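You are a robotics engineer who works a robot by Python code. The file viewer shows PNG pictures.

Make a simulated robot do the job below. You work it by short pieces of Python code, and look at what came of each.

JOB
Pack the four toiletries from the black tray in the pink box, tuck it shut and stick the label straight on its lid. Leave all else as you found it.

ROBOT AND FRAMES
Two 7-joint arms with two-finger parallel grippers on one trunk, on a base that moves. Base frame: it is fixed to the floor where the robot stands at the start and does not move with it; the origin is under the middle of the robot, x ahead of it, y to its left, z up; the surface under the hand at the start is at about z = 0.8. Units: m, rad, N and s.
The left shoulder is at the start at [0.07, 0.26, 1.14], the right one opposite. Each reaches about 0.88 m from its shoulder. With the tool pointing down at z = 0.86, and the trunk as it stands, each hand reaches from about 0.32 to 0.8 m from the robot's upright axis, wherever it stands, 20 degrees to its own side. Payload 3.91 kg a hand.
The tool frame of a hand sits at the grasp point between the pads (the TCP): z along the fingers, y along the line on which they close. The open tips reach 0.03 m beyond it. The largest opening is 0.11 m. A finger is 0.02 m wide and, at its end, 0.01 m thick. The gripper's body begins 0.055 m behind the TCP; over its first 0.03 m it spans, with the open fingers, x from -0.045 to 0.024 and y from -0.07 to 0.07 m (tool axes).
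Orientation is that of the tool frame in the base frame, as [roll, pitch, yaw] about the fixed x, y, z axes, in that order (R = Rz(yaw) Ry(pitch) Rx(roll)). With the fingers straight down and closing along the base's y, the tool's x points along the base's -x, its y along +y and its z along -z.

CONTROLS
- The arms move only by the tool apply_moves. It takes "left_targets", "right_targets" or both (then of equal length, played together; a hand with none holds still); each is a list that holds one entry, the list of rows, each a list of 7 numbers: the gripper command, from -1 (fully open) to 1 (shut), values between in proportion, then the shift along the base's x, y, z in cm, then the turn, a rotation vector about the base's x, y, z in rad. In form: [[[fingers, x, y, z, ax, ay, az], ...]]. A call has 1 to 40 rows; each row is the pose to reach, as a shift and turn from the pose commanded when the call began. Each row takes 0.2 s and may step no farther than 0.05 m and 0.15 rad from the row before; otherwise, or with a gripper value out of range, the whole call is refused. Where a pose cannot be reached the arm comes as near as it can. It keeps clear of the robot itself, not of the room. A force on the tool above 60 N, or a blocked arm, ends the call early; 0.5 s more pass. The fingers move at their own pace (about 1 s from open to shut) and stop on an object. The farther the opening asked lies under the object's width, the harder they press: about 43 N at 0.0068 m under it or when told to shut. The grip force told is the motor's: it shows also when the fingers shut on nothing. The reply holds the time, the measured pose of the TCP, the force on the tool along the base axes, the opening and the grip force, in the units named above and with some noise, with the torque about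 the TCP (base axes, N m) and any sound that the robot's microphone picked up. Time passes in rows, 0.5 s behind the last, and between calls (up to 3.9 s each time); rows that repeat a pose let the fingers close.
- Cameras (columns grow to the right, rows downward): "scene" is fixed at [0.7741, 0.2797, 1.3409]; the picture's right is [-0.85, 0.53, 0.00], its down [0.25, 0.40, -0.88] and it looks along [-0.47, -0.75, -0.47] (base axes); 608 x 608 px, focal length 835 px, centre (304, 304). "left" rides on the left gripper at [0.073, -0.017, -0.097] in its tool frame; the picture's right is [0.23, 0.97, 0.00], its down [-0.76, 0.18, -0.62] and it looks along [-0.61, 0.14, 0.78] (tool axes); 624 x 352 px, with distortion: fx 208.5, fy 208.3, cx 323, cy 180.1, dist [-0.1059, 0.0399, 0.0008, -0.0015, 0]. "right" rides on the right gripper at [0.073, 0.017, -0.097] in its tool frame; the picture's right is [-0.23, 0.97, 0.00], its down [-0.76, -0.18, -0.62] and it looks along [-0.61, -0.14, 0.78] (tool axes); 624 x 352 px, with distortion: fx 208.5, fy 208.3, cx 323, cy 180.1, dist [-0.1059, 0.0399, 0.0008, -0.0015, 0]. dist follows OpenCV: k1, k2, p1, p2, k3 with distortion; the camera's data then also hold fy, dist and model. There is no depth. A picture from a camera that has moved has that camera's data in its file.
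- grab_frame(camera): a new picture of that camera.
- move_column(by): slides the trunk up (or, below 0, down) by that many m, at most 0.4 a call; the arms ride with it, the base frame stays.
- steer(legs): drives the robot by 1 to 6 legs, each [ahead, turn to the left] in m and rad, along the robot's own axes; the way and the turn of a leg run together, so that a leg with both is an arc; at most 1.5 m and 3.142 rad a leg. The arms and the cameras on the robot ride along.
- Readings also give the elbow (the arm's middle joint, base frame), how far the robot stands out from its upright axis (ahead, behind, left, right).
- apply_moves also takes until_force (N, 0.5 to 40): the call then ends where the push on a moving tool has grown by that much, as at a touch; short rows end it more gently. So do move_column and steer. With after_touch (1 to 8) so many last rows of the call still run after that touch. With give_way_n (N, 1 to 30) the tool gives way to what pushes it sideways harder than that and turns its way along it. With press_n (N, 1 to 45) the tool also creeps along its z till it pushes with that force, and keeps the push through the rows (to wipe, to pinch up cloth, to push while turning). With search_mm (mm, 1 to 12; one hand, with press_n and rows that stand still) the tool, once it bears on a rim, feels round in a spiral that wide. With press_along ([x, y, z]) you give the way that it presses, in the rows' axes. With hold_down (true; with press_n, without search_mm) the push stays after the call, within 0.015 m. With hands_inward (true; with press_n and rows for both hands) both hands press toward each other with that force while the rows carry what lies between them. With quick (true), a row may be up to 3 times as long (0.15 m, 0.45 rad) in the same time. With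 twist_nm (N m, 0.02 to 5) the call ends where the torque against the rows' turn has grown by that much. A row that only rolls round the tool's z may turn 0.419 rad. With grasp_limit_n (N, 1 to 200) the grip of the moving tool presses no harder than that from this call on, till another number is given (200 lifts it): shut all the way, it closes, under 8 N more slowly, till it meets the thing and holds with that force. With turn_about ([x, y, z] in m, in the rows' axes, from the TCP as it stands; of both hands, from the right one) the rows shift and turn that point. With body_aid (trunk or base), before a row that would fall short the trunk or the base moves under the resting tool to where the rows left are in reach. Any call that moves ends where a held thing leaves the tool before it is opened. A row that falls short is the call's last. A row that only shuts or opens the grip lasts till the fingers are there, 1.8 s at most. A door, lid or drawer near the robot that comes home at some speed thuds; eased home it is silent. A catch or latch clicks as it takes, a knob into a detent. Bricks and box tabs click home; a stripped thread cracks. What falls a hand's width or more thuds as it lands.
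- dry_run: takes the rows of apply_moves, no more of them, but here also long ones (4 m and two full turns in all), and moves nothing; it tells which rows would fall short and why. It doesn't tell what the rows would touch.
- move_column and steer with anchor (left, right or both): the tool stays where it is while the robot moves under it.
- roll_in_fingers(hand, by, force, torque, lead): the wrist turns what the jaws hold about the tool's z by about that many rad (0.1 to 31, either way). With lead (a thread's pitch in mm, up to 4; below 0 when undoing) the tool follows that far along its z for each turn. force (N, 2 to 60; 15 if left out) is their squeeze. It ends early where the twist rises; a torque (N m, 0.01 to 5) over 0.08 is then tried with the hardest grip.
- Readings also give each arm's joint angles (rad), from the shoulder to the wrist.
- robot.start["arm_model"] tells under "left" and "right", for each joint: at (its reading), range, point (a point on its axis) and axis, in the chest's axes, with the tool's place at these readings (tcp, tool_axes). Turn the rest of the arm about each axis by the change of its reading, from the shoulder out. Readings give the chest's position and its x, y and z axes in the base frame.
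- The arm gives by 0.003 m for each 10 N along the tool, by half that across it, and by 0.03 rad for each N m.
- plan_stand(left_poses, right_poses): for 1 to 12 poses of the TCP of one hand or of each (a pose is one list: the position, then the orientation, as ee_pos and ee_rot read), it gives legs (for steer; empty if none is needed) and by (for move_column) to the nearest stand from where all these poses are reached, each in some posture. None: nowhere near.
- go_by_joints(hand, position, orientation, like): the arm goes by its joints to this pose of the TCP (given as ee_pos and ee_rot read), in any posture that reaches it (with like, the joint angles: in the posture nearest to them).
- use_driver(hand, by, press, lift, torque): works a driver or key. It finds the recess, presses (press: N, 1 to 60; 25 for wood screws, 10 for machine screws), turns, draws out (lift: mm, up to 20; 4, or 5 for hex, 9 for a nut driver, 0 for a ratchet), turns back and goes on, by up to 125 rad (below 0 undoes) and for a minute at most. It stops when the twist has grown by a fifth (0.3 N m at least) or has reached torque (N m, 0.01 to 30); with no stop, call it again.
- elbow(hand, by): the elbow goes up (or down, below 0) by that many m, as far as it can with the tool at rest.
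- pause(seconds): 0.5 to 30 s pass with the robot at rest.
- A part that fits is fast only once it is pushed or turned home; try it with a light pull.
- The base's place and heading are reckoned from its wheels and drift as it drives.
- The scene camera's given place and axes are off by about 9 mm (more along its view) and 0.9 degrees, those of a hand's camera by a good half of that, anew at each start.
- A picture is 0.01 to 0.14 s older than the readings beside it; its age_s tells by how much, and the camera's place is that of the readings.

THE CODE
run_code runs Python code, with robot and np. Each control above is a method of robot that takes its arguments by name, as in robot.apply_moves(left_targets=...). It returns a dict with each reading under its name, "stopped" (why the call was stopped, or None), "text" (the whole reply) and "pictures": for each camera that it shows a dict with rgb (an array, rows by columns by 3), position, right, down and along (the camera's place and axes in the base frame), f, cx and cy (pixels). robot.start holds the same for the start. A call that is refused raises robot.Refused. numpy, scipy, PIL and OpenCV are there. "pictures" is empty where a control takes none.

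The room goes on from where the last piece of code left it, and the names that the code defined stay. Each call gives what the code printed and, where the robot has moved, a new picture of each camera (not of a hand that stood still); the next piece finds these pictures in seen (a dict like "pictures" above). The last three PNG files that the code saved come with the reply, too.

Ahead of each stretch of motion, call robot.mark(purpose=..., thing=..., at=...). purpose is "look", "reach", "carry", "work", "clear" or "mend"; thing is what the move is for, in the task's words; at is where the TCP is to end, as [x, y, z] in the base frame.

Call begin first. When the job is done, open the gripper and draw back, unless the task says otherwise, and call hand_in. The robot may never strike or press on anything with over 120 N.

Request:
begin()

```text
The code runs in /workdir/runs/start0.
time_s: 0.0
left_ee_pos: [0.4555, -0.0294, 1.0421]
left_ee_rot: [3.142, -0.001, -3.141]
left_contact_force: [-0.6, -0.8, 0.4]
left_torque: [0.01, 0.02, 0.02]
left_opening: 0.1098
left_gripper_force: 0.0
left_joint angles: [2.442, -0.169, -2.231, 1.726, -0.616, 0.731, -2.745]
left_elbow: [0.3205, 0.1718, 1.4116]
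right_ee_pos: [0.3994, -0.4562, 0.9604]
right_ee_rot: [3.14, 0.0, 3.14]
right_contact_force: [-0.5, 0.2, 0.6]
right_torque: [0.03, 0.01, -0.01]
right_opening: 0.1099
right_gripper_force: 0.0
right_joint angles: [-0.459, 2.334, 0.117, 2.149, -0.824, 0.326, 2.508]
right_elbow: [0.215, -0.5314, 1.363]
trunk travel left (down, up): [-0.65, 0.29]
robot x, y, heading: [-0.0021, 0.0004, 0.002]
stands out: [0.509, 0.284, 0.326, 0.614]
chest position: [0.0008, 0.0002, 1.1392]
chest axes: [[1.0, 0.0, -0.0001], [0.0, 1.0, 0.0002], [0.0001, -0.0002, 1.0]]
at 0 s; pictures: scene, right, left
```

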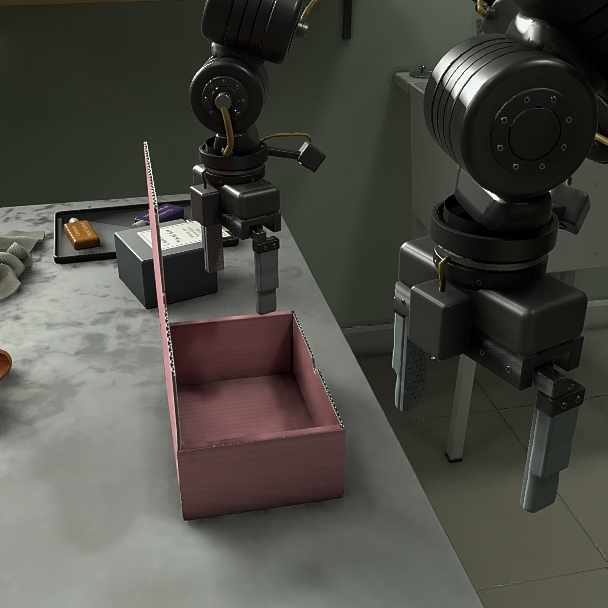

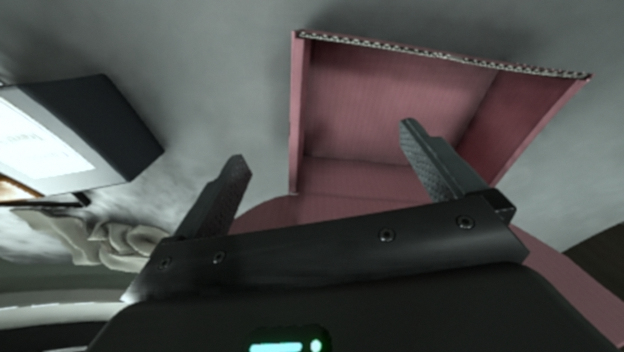

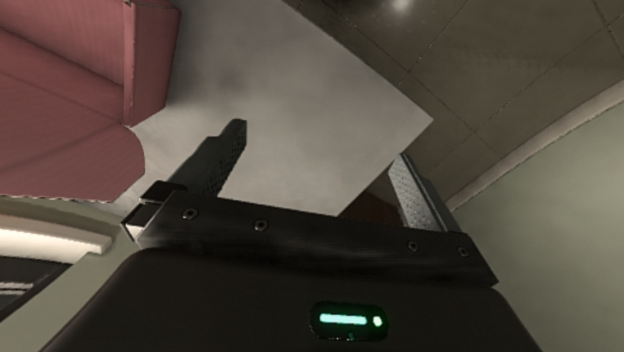

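```python
import numpy as np, cv2
from PIL import Image
print(robot.start.keys())
P=robot.start['pictures']
for k,v in P.items():
    print(k,{a:(b if a!='rgb' else b.shape) for a,b in v.items()})
print(robot.start['arm_model'])
def save(img,name,scale=1,crop=None):
    a=np.asarray(img)
    if crop: a=a[crop[1]:crop[3],crop[0]:crop[2]]
    a=cv2.resize(a,None,fx=scale,fy=scale,interpolation=cv2.INTER_CUBIC)
    Image.fromarray(a).save(name)
save(P['scene']['rgb'],'s1.png',4,(0,170,300,340))
save(P['scene']['rgb'],'s2.png',3,(100,120,400,540))
save(P['right']['rgb'],'r1.png',2)
```

```text
dict_keys(['stopped', 'text', 'time_s', 'left_ee_pos', 'left_ee_rot', 'left_contact_force', 'left_torque', 'left_opening', 'left_gripper_force', 'left_joint angles', 'left_elbow', 'right_ee_pos', 'right_ee_rot', 'right_contact_force', 'right_torque', 'right_opening', 'right_gripper_force', 'right_joint angles', 'right_elbow', 'trunk travel left (down, up)', 'robot x, y, heading', 'stands out', 'chest position', 'chest axes', 'pictures', 'arm_model'])
scene {'position': array([0.7741, 0.2797, 1.3409]), 'right': array([-0.8464,  0.5325,  0.    ]), 'down': array([ 0.2523,  0.401 , -0.8807]), 'along': array([-0.4689, -0.7454, -0.4737]), 'f': 835.2, 'cx': 304.0, 'cy': 304.0, 'age_s': 0.056, 'rgb': (608, 608, 3)}
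right {'position': array([ 0.3269, -0.4377,  1.0581]), 'right': array([ 2.256e-01,  9.742e-01, -3.000e-04]), 'down': array([ 0.7626, -0.1764,  0.6223]), 'along': array([ 0.6062, -0.1406, -0.7828]), 'f': 208.5, 'cx': 323.0, 'cy': 180.1, 'fy': 208.3, 'dist': array([-0.1059,  0.0399,  0.0008, -0.0015,  0.    ]), 'model': 'radial', 'age_s': 0.036, 'rgb': (352, 624, 3)}
left {'position': array([ 0.3834, -0.0443,  1.1387]), 'right': array([-2.279e-01,  9.737e-01,  6.000e-04]), 'down': array([0.7612, 0.1778, 0.6236]), 'along': array([ 0.6071,  0.1426, -0.7817]), 'f': 208.5, 'cx': 323.0, 'cy': 180.1, 'fy': 208.3, 'dist': array([-0.1059,  0.0399,  0.0008, -0.0015,  0.    ]), 'model': 'radial', 'age_s': 0.047, 'rgb': (352, 624, 3)}
{'left': {'at': [2.44119, -0.16947, -2.23018, 1.72631, -0.61662, 0.73129, -2.74523], 'range': [[-1.15192, 2.96706], [-0.40143, 2.56563], [-2.56563, 2.56563], [0.03491, 2.51327], [-1.46608, 1.46608], [-2.00713, 2.00713], [-3.00197, 3.00197]], 'point': [[0.0698, 0.1881, 0.0], [0.0698, 0.2604, 0.0], [0.1419, 0.2413, 0.0856], [0.3221, 0.1725, 0.2698], [0.4082, -0.009, 0.1496], [0.456, -0.0289, 0.0919], [0.456, -0.0289, 0.0369]], 'axis': [[0.0, -1.0, 0.0002], [-0.7647, 0.0002, 0.6444], [-0.6352, 0.1684, -0.7537], [0.6709, 0.6037, -0.4305], [-0.6868, 0.2872, -0.6677], [0.3857, 0.9226, 0.0], [0.0001, -0.0001, 1.0]], 'slides': [False, False, False, False, False, False, False], 'tcp': [0.456, -0.0289, -0.0981], 'tool_axes': [[-1.0, -0.0004, 0.0001], [-0.0004, 1.0, 0.0001], [-0.0001, 0.0001, -1.0]]}, 'right': {'at': [-0.45832, 2.33403, 0.11624, 2.14902, -0.82327, 0.32603, 2.50751], 'range': [[-1.15192, 2.96706], [-0.40143, 2.56563], [-2.56563, 2.56563], [0.03491, 2.51327], [-1.46608, 1.46608], [-2.00713, 2.00713], [-3.00197, 3.00197]], 'point': [[0.0698, -0.1875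, 0.0001], [0.0698, -0.2599, 0.0001], [0.1045, -0.3419, 0.0705], [0.2143, -0.5308, 0.2235], [0.3795, -0.441, 0.084], [0.3995, -0.4557, 0.0105], [0.3995, -0.4557, -0.0445]], 'axis': [[0.0, -1.0, 0.0002], [-0.8969, 0.0001, 0.4423], [0.3057, -0.7225, 0.6201], [0.2135, 0.6867, 0.6948], [0.7632, -0.5613, 0.3202], [0.5924, 0.8056, 0.0001], [0.0001, 0.0001, -1.0]], 'slides': [False, False, False, False, False, False, False], 'tcp': [0.3995, -0.4557, -0.1795], 'tool_axes': [[-1.0, 0.0001, -0.0001], [0.0001, 1.0, 0.0001], [0.0001, 0.0001, -1.0]]}}
at 0 s; pictures: s1.png, s2.png, r1.png
```

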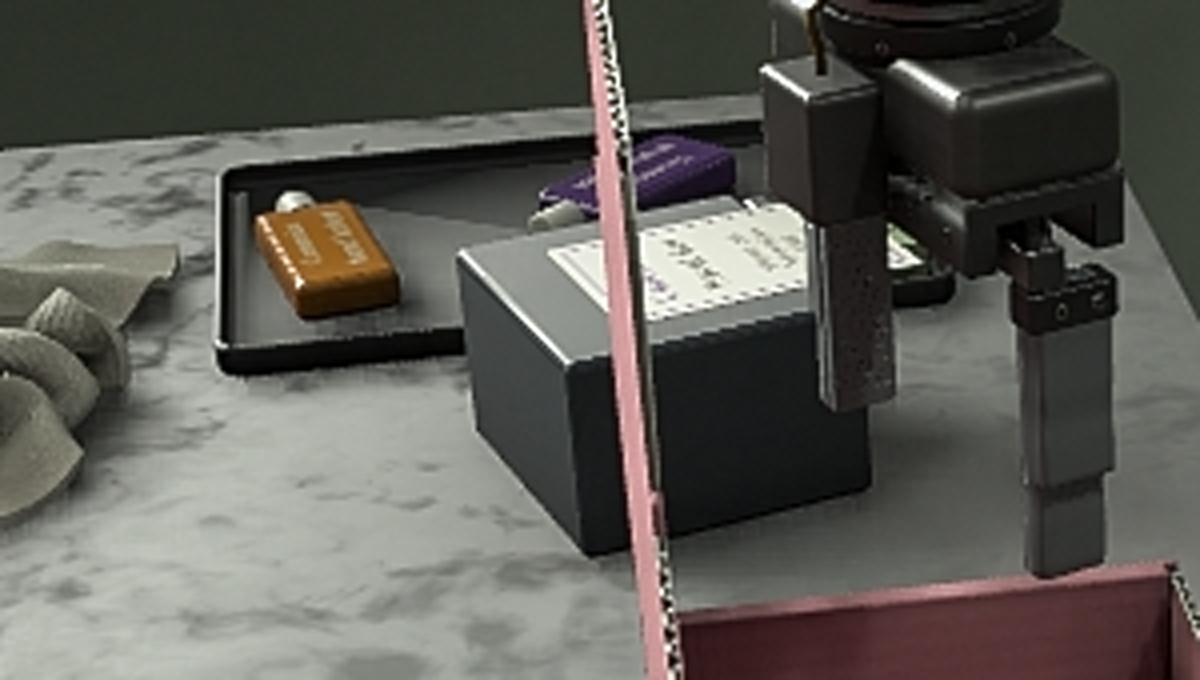

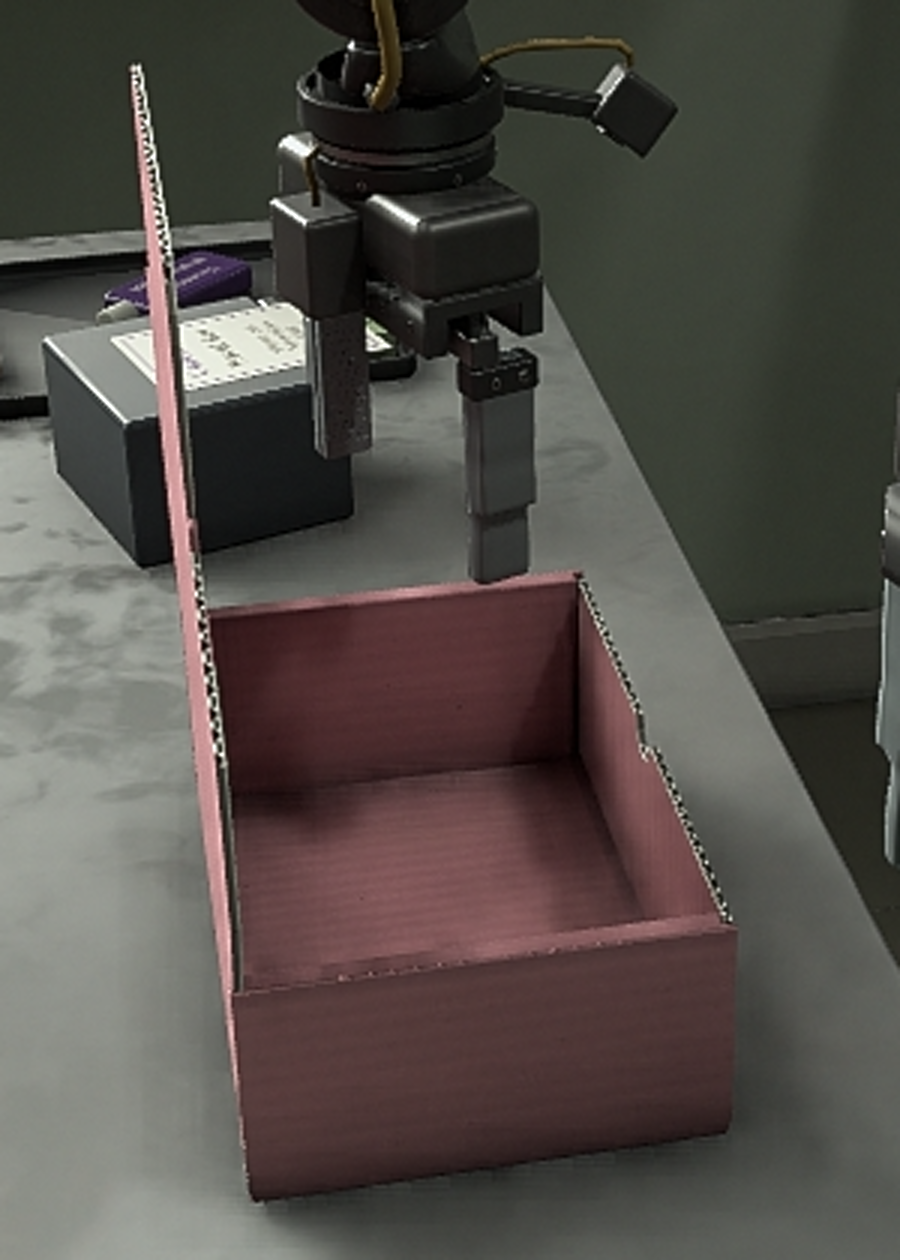

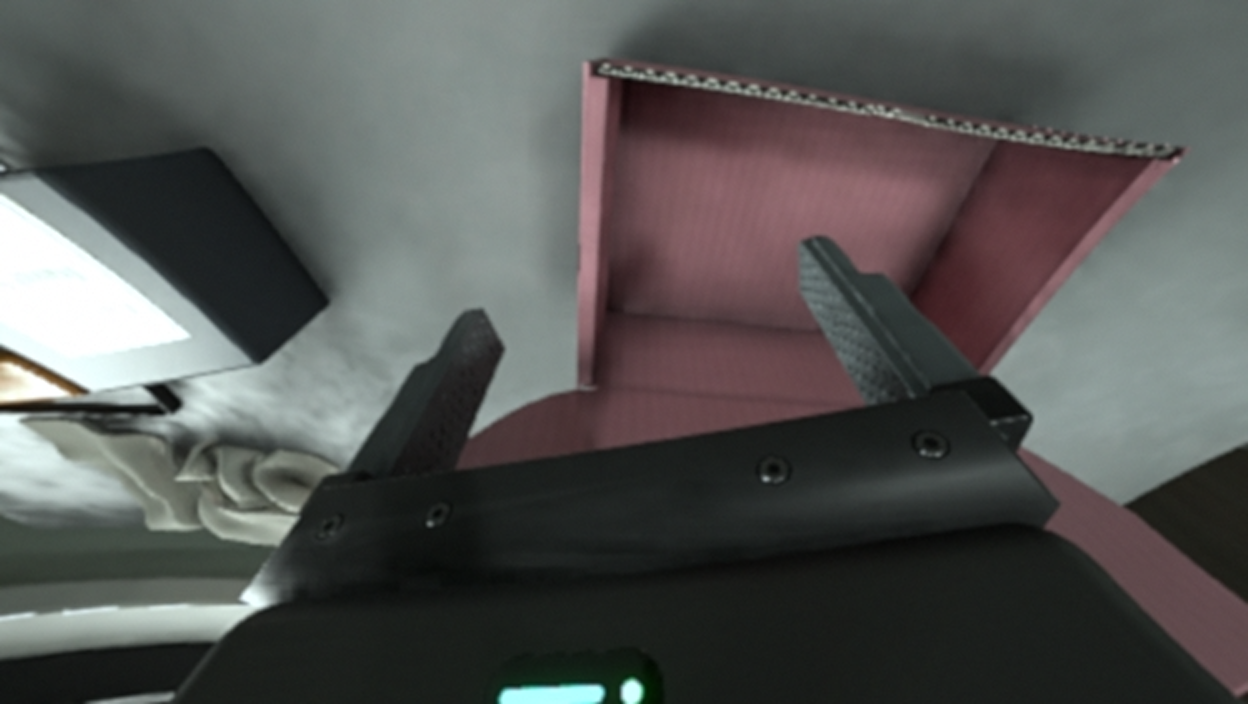

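```python
from scipy.spatial.transform import Rotation as Rot
from scipy.optimize import least_squares
np.set_printoptions(precision=4,suppress=True,linewidth=160)
def KD(c):
    K=np.array([[c['f'],0,c['cx']],[0,c.get('fy',c['f']),c['cy']],[0,0,1.]])
    D=np.array(c.get('dist',np.zeros(5)),float)
    return K,D
def RM(c): return np.stack([c['right'],c['down'],c['along']],1)
def ray(c,u,v):
    K,D=KD(c)
    p=cv2.undistortPointsIter(np.array([[[u,v]]],float),K,D,None,None,(cv2.TERM_CRITERIA_COUNT|cv2.TERM_CRITERIA_EPS,100,1e-9))[0,0]
    d=RM(c)@np.array([p[0],p[1],1.]); return np.array(c['position'],float),d/np.linalg.norm(d)
def onz(c,u,v,z):
    o,d=ray(c,u,v); return o+d*(z-o[2])/d[2]
def onplane(c,u,v,p,n):
    o,d=ray(c,u,v); n=np.array(n,float); return o+d*((np.array(p)-o)@n)/(d@n)
def proj(c,X):
    X=np.atleast_2d(np.array(X,float)); K,D=KD(c)
    Y=(X-c['position'])@RM(c)
    return cv2.projectPoints(Y,np.zeros(3),np.zeros(3),K,D)[0][:,0]
def tri(*obs):
    A=np.zeros((3,3));b=np.zeros(3);L=[]
    for c,u,v in obs:
        o,d=ray(c,u,v);M=np.eye(3)-np.outer(d,d);A+=M;b+=M@o;L.append((o,M))
    X=np.linalg.solve(A,b)
    return X,[round(float(np.linalg.norm(M@(X-o))),4) for o,M in L]
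def zoom(img,name,crop,scale,step=20,gain=1.0,gamma=1.0):
    a=np.asarray(img)[crop[1]:crop[3],crop[0]:crop[2]].astype(float)/255
    a=np.clip(a*gain,0,1)**gamma
    a=cv2.resize((a*255).astype(np.uint8),None,fx=scale,fy=scale,interpolation=cv2.INTER_CUBIC)
    a=np.ascontiguousarray(a)
    if step:
        for u in range((crop[0]//step+1)*step,crop[2],step):
            x=int((u-crop[0]+.5)*scale); cv2.line(a,(x,0),(x,8),(255,255,0),1); cv2.putText(a,str(u),(x-12,20),0,.4,(255,255,0),1)
        for v in range((crop[1]//step+1)*step,crop[3],step):
            y=int((v-crop[1]+.5)*scale); cv2.line(a,(0,y),(8,y),(255,255,0),1); cv2.putText(a,str(v),(10,y+4),0,.4,(255,255,0),1)
    Image.fromarray(a).save(name)
P0=robot.start['pictures']
zoom(P0['left']['rgb'],'l1.png',(0,0,300,260),4,gamma=.8)
zoom(P0['right']['rgb'],'r1.png',(230,10,624,352),3,gamma=.8)
zoom(P0['scene']['rgb'],'s1.png',(130,290,370,530),4,gamma=.8)
S,R_,L_=P0['scene'],P0['right'],P0['left']
print('front right top',tri((S,293,311),(R_,294,31)))
print('front left top',tri((S,345,429),(R_,592,75)))
print('back right top',tri((S,170,323),(R_,291,193)))
print('back left top',tri((S,178,450),(L_,125,124)))
print(onz(S,184,519,.8),onz(S,343,497,.8))
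```

```text
front right top (array([ 0.3257, -0.4599,  0.8664]), [0.0012, 0.0012])
front left top (array([ 0.4103, -0.2276,  0.8749]), [0.0001, 0.0001])
back right top (array([ 0.468 , -0.5036,  0.8784]), [0.0082, 0.0082])
back left top (array([ 0.5521, -0.2879,  0.8731]), [0.0029, 0.0029])
[ 0.5561 -0.2753  0.8   ] [ 0.4146 -0.2218  0.8   ]
at 0 s; pictures: l1.png, r1.png, s1.png
```

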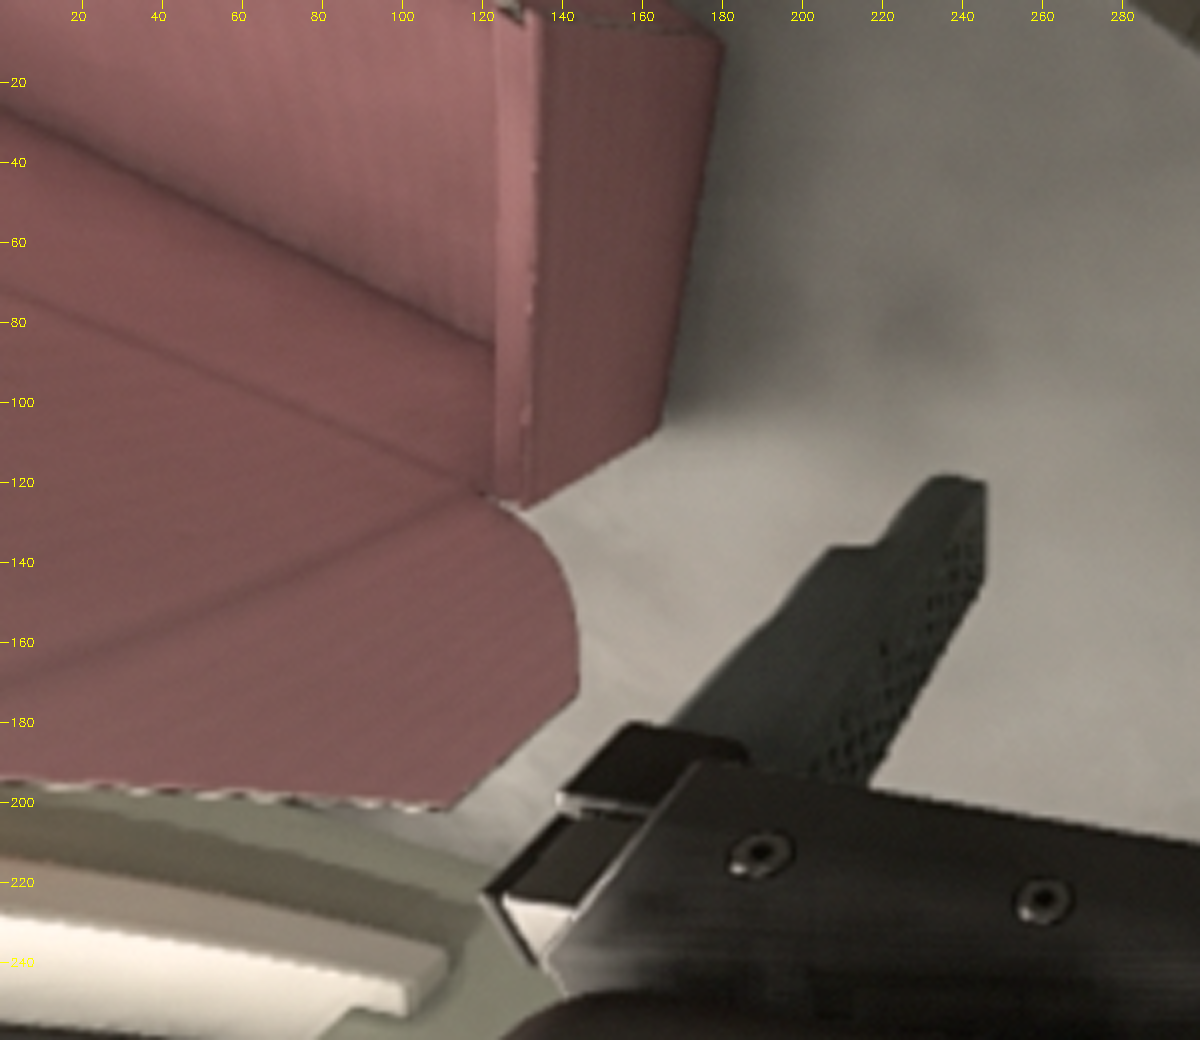

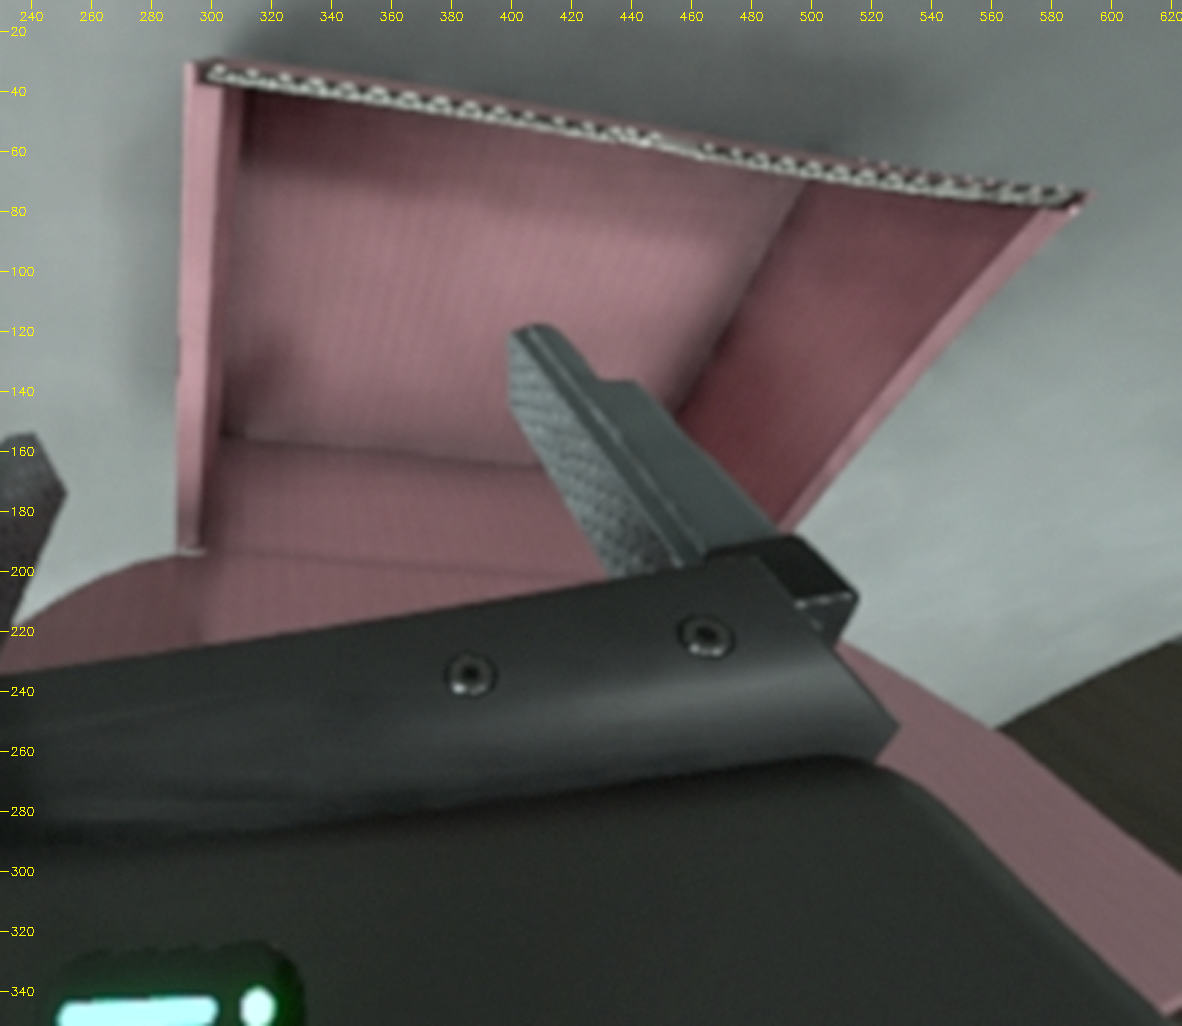

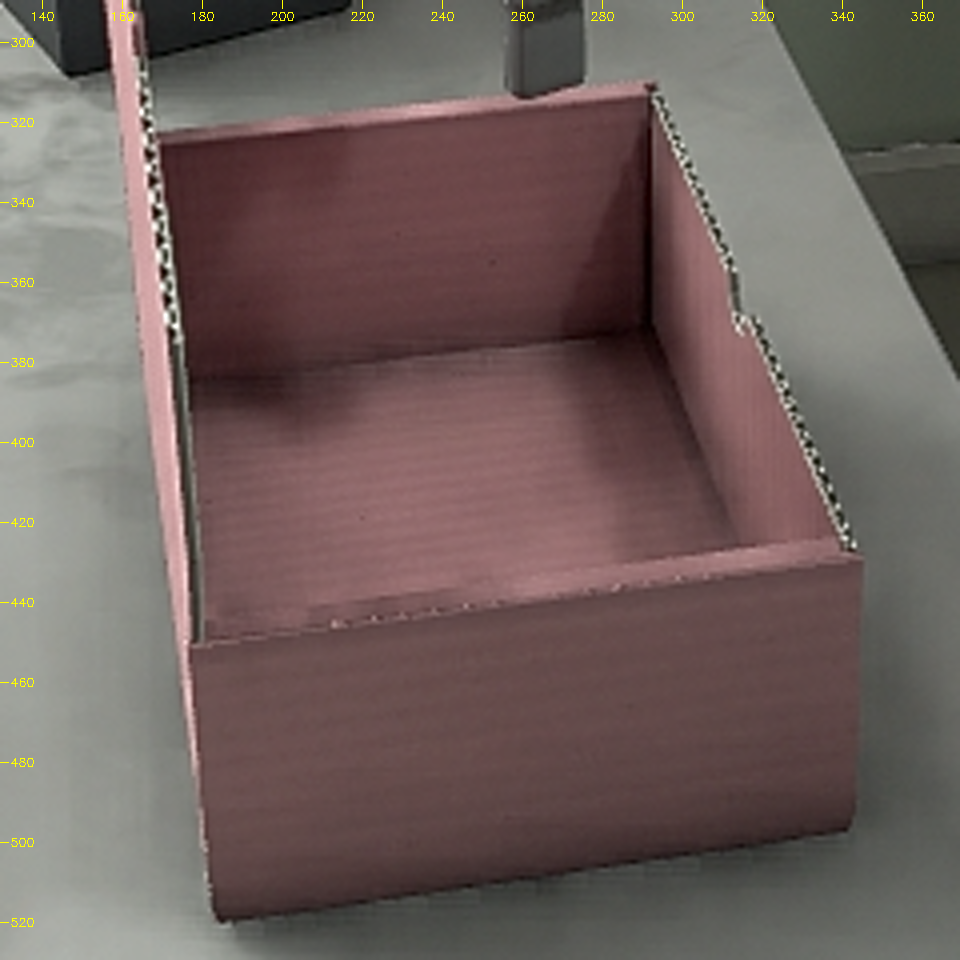

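```python
for n,(u,v,z) in dict(tray_a=(55,262,.8),tray_b=(54,213,.815),tray_c=(237,245,.8),orange=(81,233,.825),purple=(160,213,.825),green=(224,232,.825),
   blk_a=(147,308,.8),blk_b=(217,292,.8),blk_c=(119,277,.8),edge1=(480,604,.8),edge2=(283,218,.8),far1=(0,207,.8),far2=(190,194,.8),cloth=(10,260,.81),bowl=(0,365,.83)).items():
    print(n,onz(S,u,v,z))
print('blk top corner',tri((S,142,260),(R_,129,181)))
print('blk bottom corner',tri((S,147,308),(R_,164,150)))
print('blk bottom corner2',tri((S,217,292),(R_,103,74)))
print('label corner',tri((S,162,250),(R_,95,168)))
print('table corner',onz(L_,434,120,.8),onz(L_,283,0,.8),onz(L_,338,216,.8))
zoom(P0['scene']['rgb'],'s1.png',(100,190,250,315),8,step=10,gamma=.8)
zoom(P0['scene']['rgb'],'s2.png',(120,130,220,400),4,step=10,gamma=.8)
zoom(P0['right']['rgb'],'r1.png',(0,50,200,280),5,gamma=1.3)
```

```text
tray_a [ 0.4853 -0.8846  0.8   ]
tray_b [ 0.4357 -1.0408  0.815 ]
tray_c [ 0.2236 -0.7935  0.8   ]
orange [ 0.4321 -0.9125  0.825 ]
purple [ 0.2955 -0.9234  0.825 ]
green [ 0.2429 -0.798   0.825 ]
blk_a [ 0.4248 -0.675   0.8   ]
blk_b [ 0.3232 -0.6666  0.8   ]
blk_c [ 0.4223 -0.7849  0.8   ]
edge1 [ 0.393  -0.0552  0.8   ]
edge2 [ 0.1053 -0.8502  0.8   ]
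far1 [ 0.4972 -1.1559  0.8   ]
far2 [ 0.1895 -1.0372  0.8   ]
cloth [ 0.5452 -0.9056  0.81  ]
bowl [ 0.6389 -0.5844  0.83  ]
blk top corner (array([ 0.4181, -0.7009,  0.8656]), [0.0059, 0.0059])
blk bottom corner (array([ 0.4176, -0.7046,  0.7892]), [0.0057, 0.0057])
blk bottom corner2 (array([ 0.3073, -0.7122,  0.7802]), [0.0069, 0.0069])
label corner (array([ 0.3879, -0.705 ,  0.8745]), [0.009, 0.009])
table corner [0.4716 0.1755 0.8   ] [ 0.3709 -0.0991  0.8   ] [0.7465 0.0782 0.8   ]
at 0 s; pictures: s1.png, s2.png, r1.png
```

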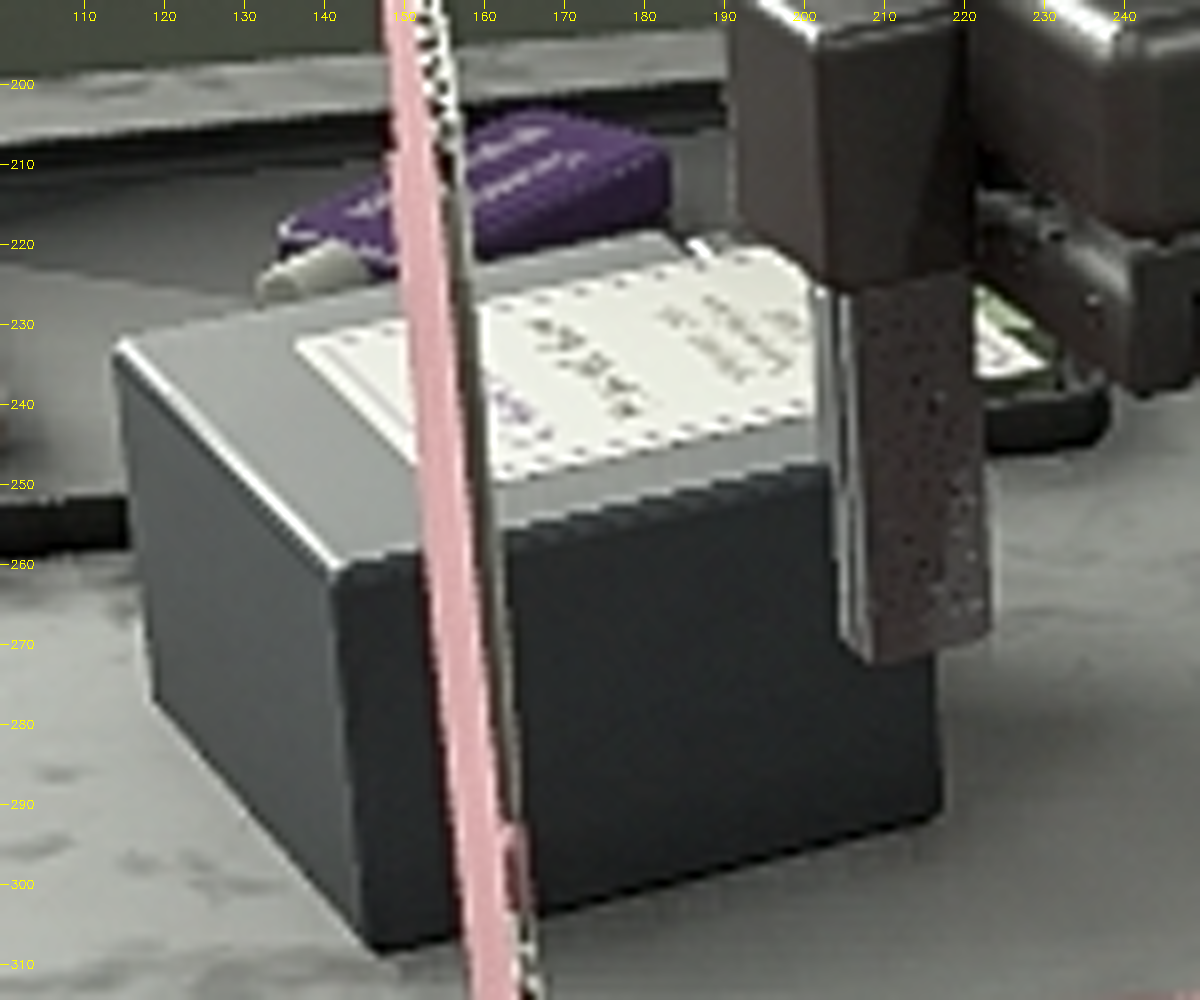

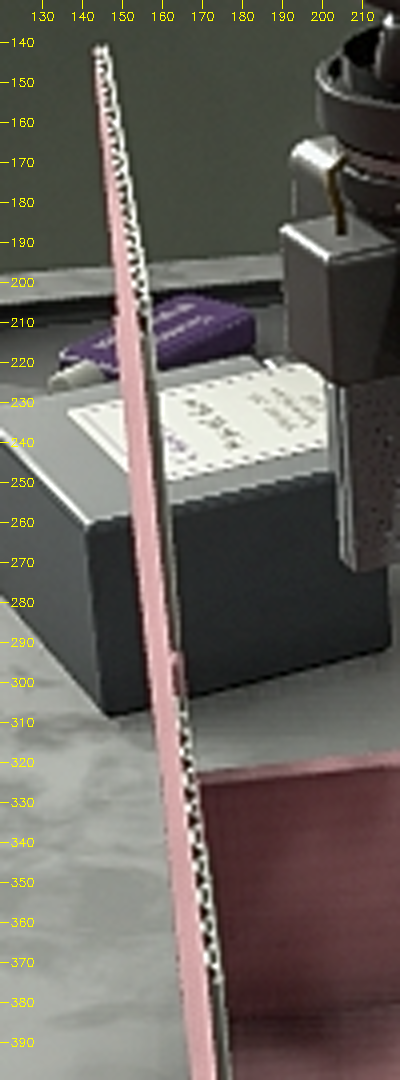

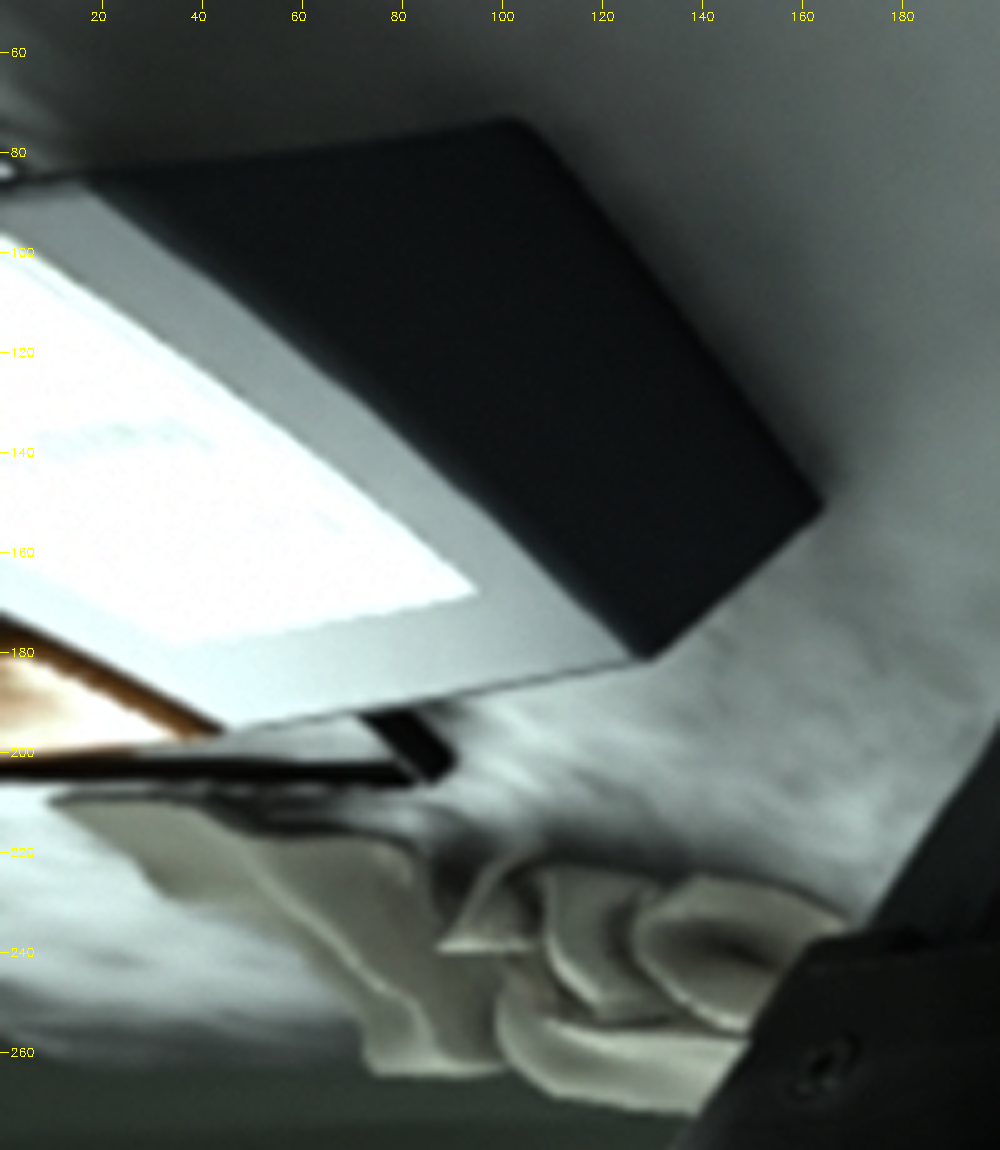

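```python
TH=np.radians(-19.9)
U=np.array([np.cos(TH),np.sin(TH),0]);V=np.array([-np.sin(TH),np.cos(TH),0]);Z=np.array([0,0,1.])
TB=np.stack([U,V,Z],1)
def T(p): return TB.T@np.array(p)
def B(u,v=None,z=None): return TB@(np.array(u,float) if v is None else np.array([u,v,z],float))
print('cam',T(S['position']))
for n,(u,v,vv) in dict(topfar=(145,142,-.31),topnear=(156,207,-.09),lidc=(164,295,-.08),df1=(174,375,-.02),hinge=(179,450,-.075)).items():
    print(n,T(onplane(S,u,v,V*vv,V)))
for n,(u,v,z) in dict(wall1=(350,358,0),wall2=(392,353,0),leg=(455,461,0),floor=(600,600,0),floor2=(400,420,0)).items():
    p=onz(S,u,v,z);print(n,p,T(p))
for n,(u,v,z) in dict(wall1=(452,213,0),wall2=(620,103,0),wall3=(540,152,0),brown=(365,195,0)).items():
    p=onz(L_,u,v,z);print('L',n,p,T(p))
for n,(u,v,z) in dict(tray_a=(55,262,.8),tray_b=(54,213,.815),tray_c=(237,245,.8),orange=(81,233,.825),purple=(160,213,.825),green=(224,232,.825),
   blk_a=(147,308,.8),blk_b=(217,292,.8),blk_c=(119,277,.8),bl=(184,519,.8),fl=(343,497,.8)).items():
    print(n,T(onz(S,u,v,z)))
def pose(p,R): return list(map(float,p))+list(map(float,Rot.from_matrix(R).as_euler('xyz')))
def down(yaw): return Rot.from_euler('xyz',[np.pi,0,np.pi+yaw]).as_matrix()
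r=robot.plan_stand(right_poses=[pose([.432,-.915,.82],down(TH)),pose([.30,-.925,.82],down(TH)),pose(B(.54,-.15,.83),down(TH))],left_poses=[pose(B(.6,-.03,.95),down(TH))])
print(r)
zoom(P0['left']['rgb'],'l1.png',(280,0,624,352),3,gamma=.6)
zoom(P0['scene']['rgb'],'s1.png',(300,0,608,608),2,gamma=.6)
```

```text
cam [0.6327 0.5265 1.3409]
topfar [ 0.6152 -0.31    1.0852]
topnear [ 0.616  -0.09    1.1004]
lidc [ 0.6162 -0.08    1.0285]
df1 [ 0.6157 -0.02    0.99  ]
hinge [ 0.6154 -0.075   0.8756]
wall1 [-0.4874 -1.4643  0.    ] [ 0.0401 -1.5427  0.    ]
wall2 [-0.6125 -1.4195  0.    ] [-0.0928 -1.5433  0.    ]
leg [-0.431  -0.9238  0.    ] [-0.0908 -1.0153  0.    ]
floor [-0.3853 -0.4277  0.    ] [-0.2167 -0.5333  0.    ]
floor2 [-0.4208 -1.1343  0.    ] [-0.0096 -1.2098  0.    ]
L wall1 [1.3647 1.2985 0.    ] [0.8412 1.6855 0.    ]
L wall2 [0.3574 1.6445 0.    ] [-0.2237  1.6679  0.    ]
L wall3 [0.6951 1.5383 0.    ] [0.1299 1.683  0.    ]
L brown [1.3349 0.5007 0.    ] [1.0848 0.9252 0.    ]
tray_a [ 0.7575 -0.6666  0.8   ]
tray_b [ 0.764  -0.8303  0.815 ]
tray_c [ 0.4803 -0.67    0.8   ]
orange [ 0.7169 -0.7109  0.825 ]
purple [ 0.5921 -0.7677  0.825 ]
green [ 0.5    -0.6677  0.825 ]
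blk_a [ 0.6293 -0.4901  0.8   ]
blk_b [ 0.5308 -0.5168  0.8   ]
blk_c [ 0.6643 -0.5943  0.8   ]
bl [ 0.6166 -0.0696  0.8   ]
fl [ 0.4653 -0.0674  0.8   ]
{'stopped': None, 'text': 'legs: [[0.0, -1.571], [0.3, 0.0], [0.0, 1.571]]\nby: 0.2', 'legs': [[0.0, -1.571], [0.3, 0.0], [0.0, 1.571]], 'by': 0.2, 'pictures': {}}
at 0 s; pictures: scene, l1.png, s1.png
```

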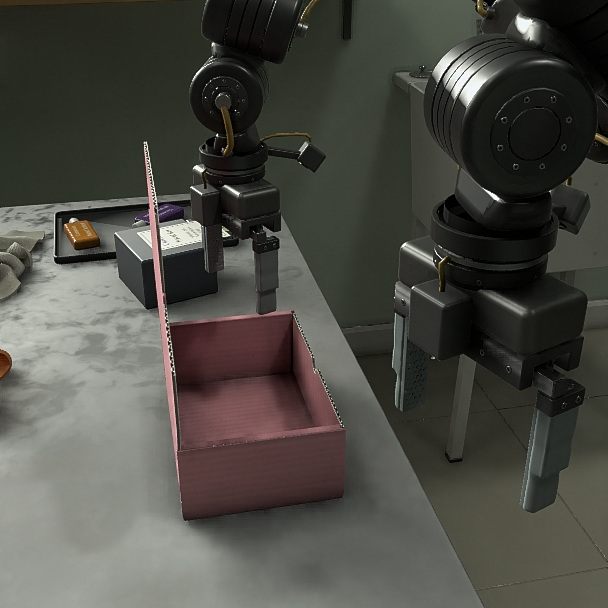

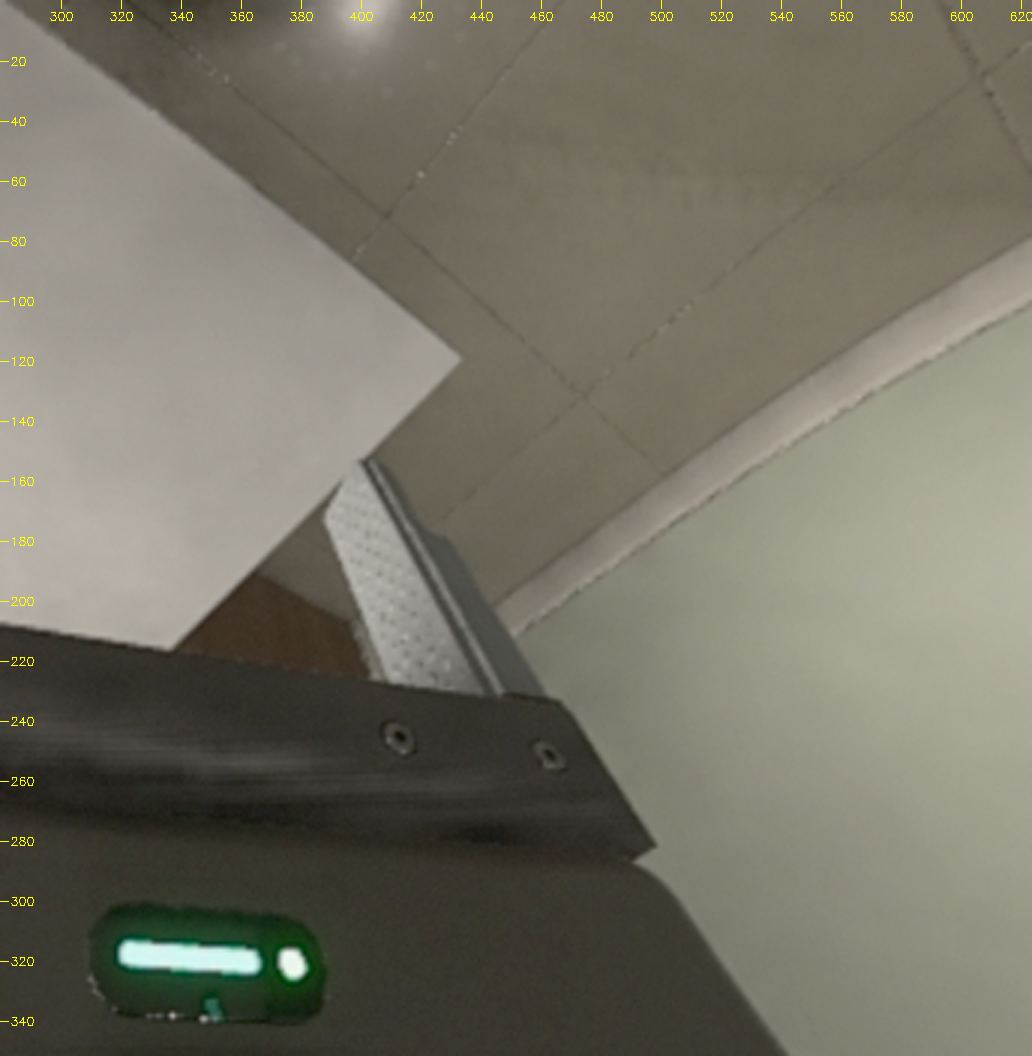

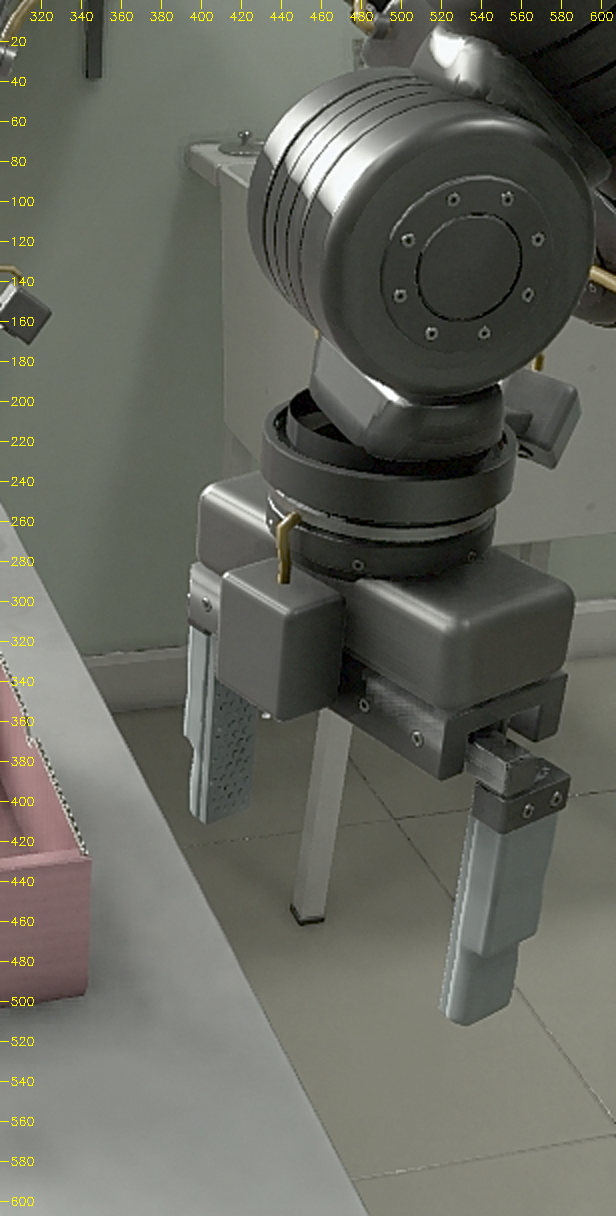

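```python
from scipy.spatial.transform import Slerp
from scipy.interpolate import PchipInterpolator, CubicSpline
AM=robot.start['arm_model']
def fk(h,q,full=False):
    m=AM[h];Rr=np.eye(3);t=np.zeros(3);pts=[]
    for i in range(7):
        a=np.array(m['axis'][i]);a/=np.linalg.norm(a);p=np.array(m['point'][i])
        pts.append(Rr@p+t)
        Ri=Rot.from_rotvec(a*(q[i]-m['at'][i])).as_matrix()
        t=Rr@(p-Ri@p)+t;Rr=Rr@Ri
    P=Rr@np.array(m['tcp'])+t;R=Rr@np.array(m['tool_axes']).T
    return (P,R,pts) if full else (P,R)
def ik(h,P,R,q0,w=0.01):
    lo,hi=np.array(AM[h]['range']).T
    q0=np.clip(q0,lo+1e-3,hi-1e-3)
    def f(q):
        p,r=fk(h,q);return np.r_[(p-P)*5,Rot.from_matrix(r@R.T).as_rotvec(),w*(q-q0)]
    s=least_squares(f,q0,bounds=(lo,hi));e=f(s.x)
    return s.x,np.linalg.norm(e[:3])/5,np.linalg.norm(e[3:6]),min((s.x-lo).min(),(hi-s.x).min())
def toolR(zdir,ydir):
    z=np.array(zdir,float);z/=np.linalg.norm(z);y=np.array(ydir,float);y=y-z*(y@z);y/=np.linalg.norm(y)
    return np.stack([np.cross(y,z),y,z],1)
st=np.array([.04,-.28,1.14])
for h,p,R in [('right',(.717,-.711,.82),down(0)),('right',(.717,-.711,.98),down(0)),('right',(.592,-.768,.82),down(1.)),('right',(.592,-.768,.82),down(-1.)),('right',(.54,-.12,.83),down(0)),('right',(.54,-.12,.83),down(1.57)),
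   ('right',(.51,-.55,.875),toolR((1,0,0),(0,0,1))),('right',(.51,-.55,.875),toolR((1,0,0),(0,0,-1))),('right',(.48,-.2,.885),toolR((1,0,0),(0,0,1))),('right',(.48,-.2,.885),toolR((1,0,0),(0,0,-1))),('right',(.54,-.28,.885),toolR((0,1,0),(0,0,1))),('right',(.54,-.28,.885),toolR((0,1,0),(0,0,-1))),
   ('left',(.64,-.03,.97),down(0)),('left',(.54,-.2,.9),down(0)),('right',(.64,-.36,.97),down(0))]:
    q,ep,er,mg=ik(h,np.array(p)-st,R,np.array(AM[h]['at']));print(h,p,q.round(2),round(ep,4),round(er,3),round(mg,2))
print('sink top',T(onplane(S,395,75,V*-1.0,V)),T(onplane(S,410,90,V*-1.0,V)))
```

```text
right (0.717, -0.711, 0.82) [-1.15  2.57  0.37  1.35 -0.48  0.41  2.47] 0.0518 0.203 0.0
right (0.717, -0.711, 0.98) [-1.15  2.57  0.89  1.03 -1.24  0.5   2.02] 0.0192 0.129 0.0
right (0.592, -0.768, 0.82) [-1.11  2.57  0.13  1.48 -0.41  0.47  1.47] 0.0 0.0 0.0
right (0.592, -0.768, 0.82) [-1.15  2.3   0.56  1.44 -0.87  0.39  3.  ] 0.0285 0.177 0.0
right (0.54, -0.12, 0.83) [-1.15  2.57  0.96  2.19 -0.37 -0.03  3.  ] 0.2634 0.712 0.0
right (0.54, -0.12, 0.83) [-1.15  2.57  0.99  2.19 -0.41 -0.01  1.56] 0.2643 0.693 0.0
right (0.51, -0.55, 0.875) [-0.28  0.23 -0.2   2.32  0.29 -0.44  1.61] 0.0 0.001 0.2
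right (0.51, -0.55, 0.875) [-1.15  2.57  0.44  2.51 -0.43 -1.63  1.31] 0.0687 0.353 0.0
right (0.48, -0.2, 0.885) [-1.15  2.57  0.6   2.51  0.56 -0.95  3.  ] 0.212 0.83 0.0
right (0.48, -0.2, 0.885) [-1.15  2.57  0.82  2.51  0.01 -1.03  0.58] 0.2043 0.782 0.0
right (0.54, -0.28, 0.885) [-1.15  2.57  0.51  2.1   0.5   0.15  3.  ] 0.1144 0.376 0.0
right (0.54, -0.28, 0.885) [-1.15  2.57  0.51  2.1   0.5   0.15 -0.13] 0.1144 0.376 0.0
left (0.64, -0.03, 0.97) [ 2.27  0.24 -2.57  1.76 -0.71  0.39 -3.  ] 0.0382 0.334 0.0
left (0.54, -0.2, 0.9) [ 2.17 -0.04 -2.49  1.82 -0.55  0.39 -2.93] 0.0 0.0 0.07
right (0.64, -0.36, 0.97) [-1.15  2.57  1.2   1.85 -0.91  0.22  2.93] 0.08 0.428 0.0
sink top [ 0.1241 -1.      0.9733] [ 0.0924 -1.      0.9432]
at 0 s; pictures: none, as the robot has not moved
```

```python
rng=np.random.default_rng(0)
def ik_best(h,P,R,n=12,branch=None):
    lo,hi=np.array(AM[h]['range']).T;mid=(lo+hi)/2;out=[]
    for k in range(n):
        q0=rng.uniform(lo,hi)*.7+mid*.3
        if branch=='n': q0[1]=rng.uniform(0,1.2)
        def f(q,w):
            p,r=fk(h,q);return np.r_[(p-P)*5,Rot.from_matrix(r@R.T).as_rotvec(),w*((q-mid)/(hi-lo)*2)**3]
        s=least_squares(f,q0,bounds=(lo,hi),args=(.03,),max_nfev=60)
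        q=s.x;e=f(q,0)
        if np.linalg.norm(e)<.01: out.append((min((q-lo).min(),(hi-q).min()),q))
    out.sort(key=lambda a:-a[0]);res=[]
    for m,q in out:
        if all(np.abs(q-r[1]).max()>.5 for r in res): res.append((m,q))
    return res
import time;t0=time.time()
for zc in (1.14,1.3):
  st=np.array([.04,-.28,zc]);print('chest',zc)
  for h,p,R in [('right',(.717,-.711,.82),down(0)),('right',(.717,-.711,.98),down(0)),('right',(.592,-.768,.82),down(1.)),('right',(.54,-.12,.83),down(0)),('right',(.54,-.2,.98),down(0)),
   ('right',(.51,-.55,.875),toolR((1,0,0),(0,0,1))),('right',(.48,-.2,.885),toolR((1,0,0),(0,0,1))),
   ('left',(.64,-.03,.97),down(0)),('right',(.64,-.36,.97),down(0))]:
    print(h,p,[(round(m,2),q.round(2).tolist(),(fk(h,q,True)[2][3]+st).round(2).tolist()) for m,q in ik_best(h,np.array(p)-st,R,6)[:2]])
print(time.time()-t0)
```

```text
chest 1.14
right (0.717, -0.711, 0.82) [(np.float64(0.2), [1.59, 0.21, 2.36, 0.51, 1.13, 0.69, -2.43], [0.48, -0.64, 1.13]), (np.float64(0.18), [1.6, 0.35, -2.39, 0.53, -1.11, 0.69, 1.91], [0.47, -0.65, 1.13])]
right (0.717, -0.711, 0.98) [(np.float64(0.02), [1.57, 0.16, -0.24, 0.05, 1.36, -1.82, -1.51], [0.48, -0.59, 1.17])]
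right (0.592, -0.768, 0.82) [(np.float64(0.38), [1.77, 0.05, 2.18, 1.39, 0.98, 0.3, 2.24], [0.48, -0.58, 1.2]), (np.float64(0.27), [1.72, 0.87, -2.1, 1.34, -1.19, 0.19, 1.05], [0.37, -0.81, 1.16])]
right (0.54, -0.12, 0.83) []
right (0.54, -0.2, 0.98) []
right (0.51, -0.55, 0.875) [(np.float64(0.2), [-0.19, 0.46, -0.51, 2.32, 0.66, -0.44, 1.6], [0.07, -0.69, 0.8])]
right (0.48, -0.2, 0.885) []
left (0.64, -0.03, 0.97) [(np.float64(0.25), [2.04, 0.39, -2.18, 1.44, -1.21, 0.48, 2.58], [0.44, 0.1, 1.29])]
right (0.64, -0.36, 0.97) [(np.float64(0.22), [1.98, 0.04, -2.08, 1.26, -1.22, 0.54, 2.78], [0.46, -0.53, 1.28])]
chest 1.3
right (0.717, -0.711, 0.82) []
right (0.717, -0.711, 0.98) [(np.float64(0.25), [1.11, 0.31, 0.33, 0.53, -1.08, -1.76, 0.66], [0.44, -0.66, 1.17]), (np.float64(0.18), [1.6, 0.35, -2.39, 0.53, -1.11, 0.69, 1.91], [0.47, -0.65, 1.29])]
right (0.592, -0.768, 0.82) [(np.float64(0.4), [1.24, 0.77, -1.79, 0.98, -1.06, 0.04, 0.82], [0.39, -0.78, 1.2]), (np.float64(0.38), [1.38, 0.11, 2.18, 1.02, 0.97, 0.13, 2.48], [0.47, -0.61, 1.21])]
right (0.54, -0.12, 0.83) []
right (0.54, -0.2, 0.98) []
right (0.51, -0.55, 0.875) [(np.float64(0.71), [-0.24, 0.38, -0.52, 1.8, 0.6, 0.03, 1.83], [0.05, -0.67, 0.95])]
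right (0.48, -0.2, 0.885) [(np.float64(0.1), [-0.07, -0.3, -1.01, 1.29, 1.02, 0.22, 1.51], [0.1, -0.4, 0.95])]
left (0.64, -0.03, 0.97) [(np.float64(0.29), [1.66, 0.42, -2.02, 1.35, -1.18, 0.17, 2.51], [0.47, 0.11, 1.32])]
right (0.64, -0.36, 0.97) [(np.float64(0.25), [1.62, 0.05, -1.97, 1.15, -1.22, 0.21, 2.69], [0.49, -0.53, 1.31])]
15.2542085647583
at 0 s; pictures: none, as the robot has not moved
```

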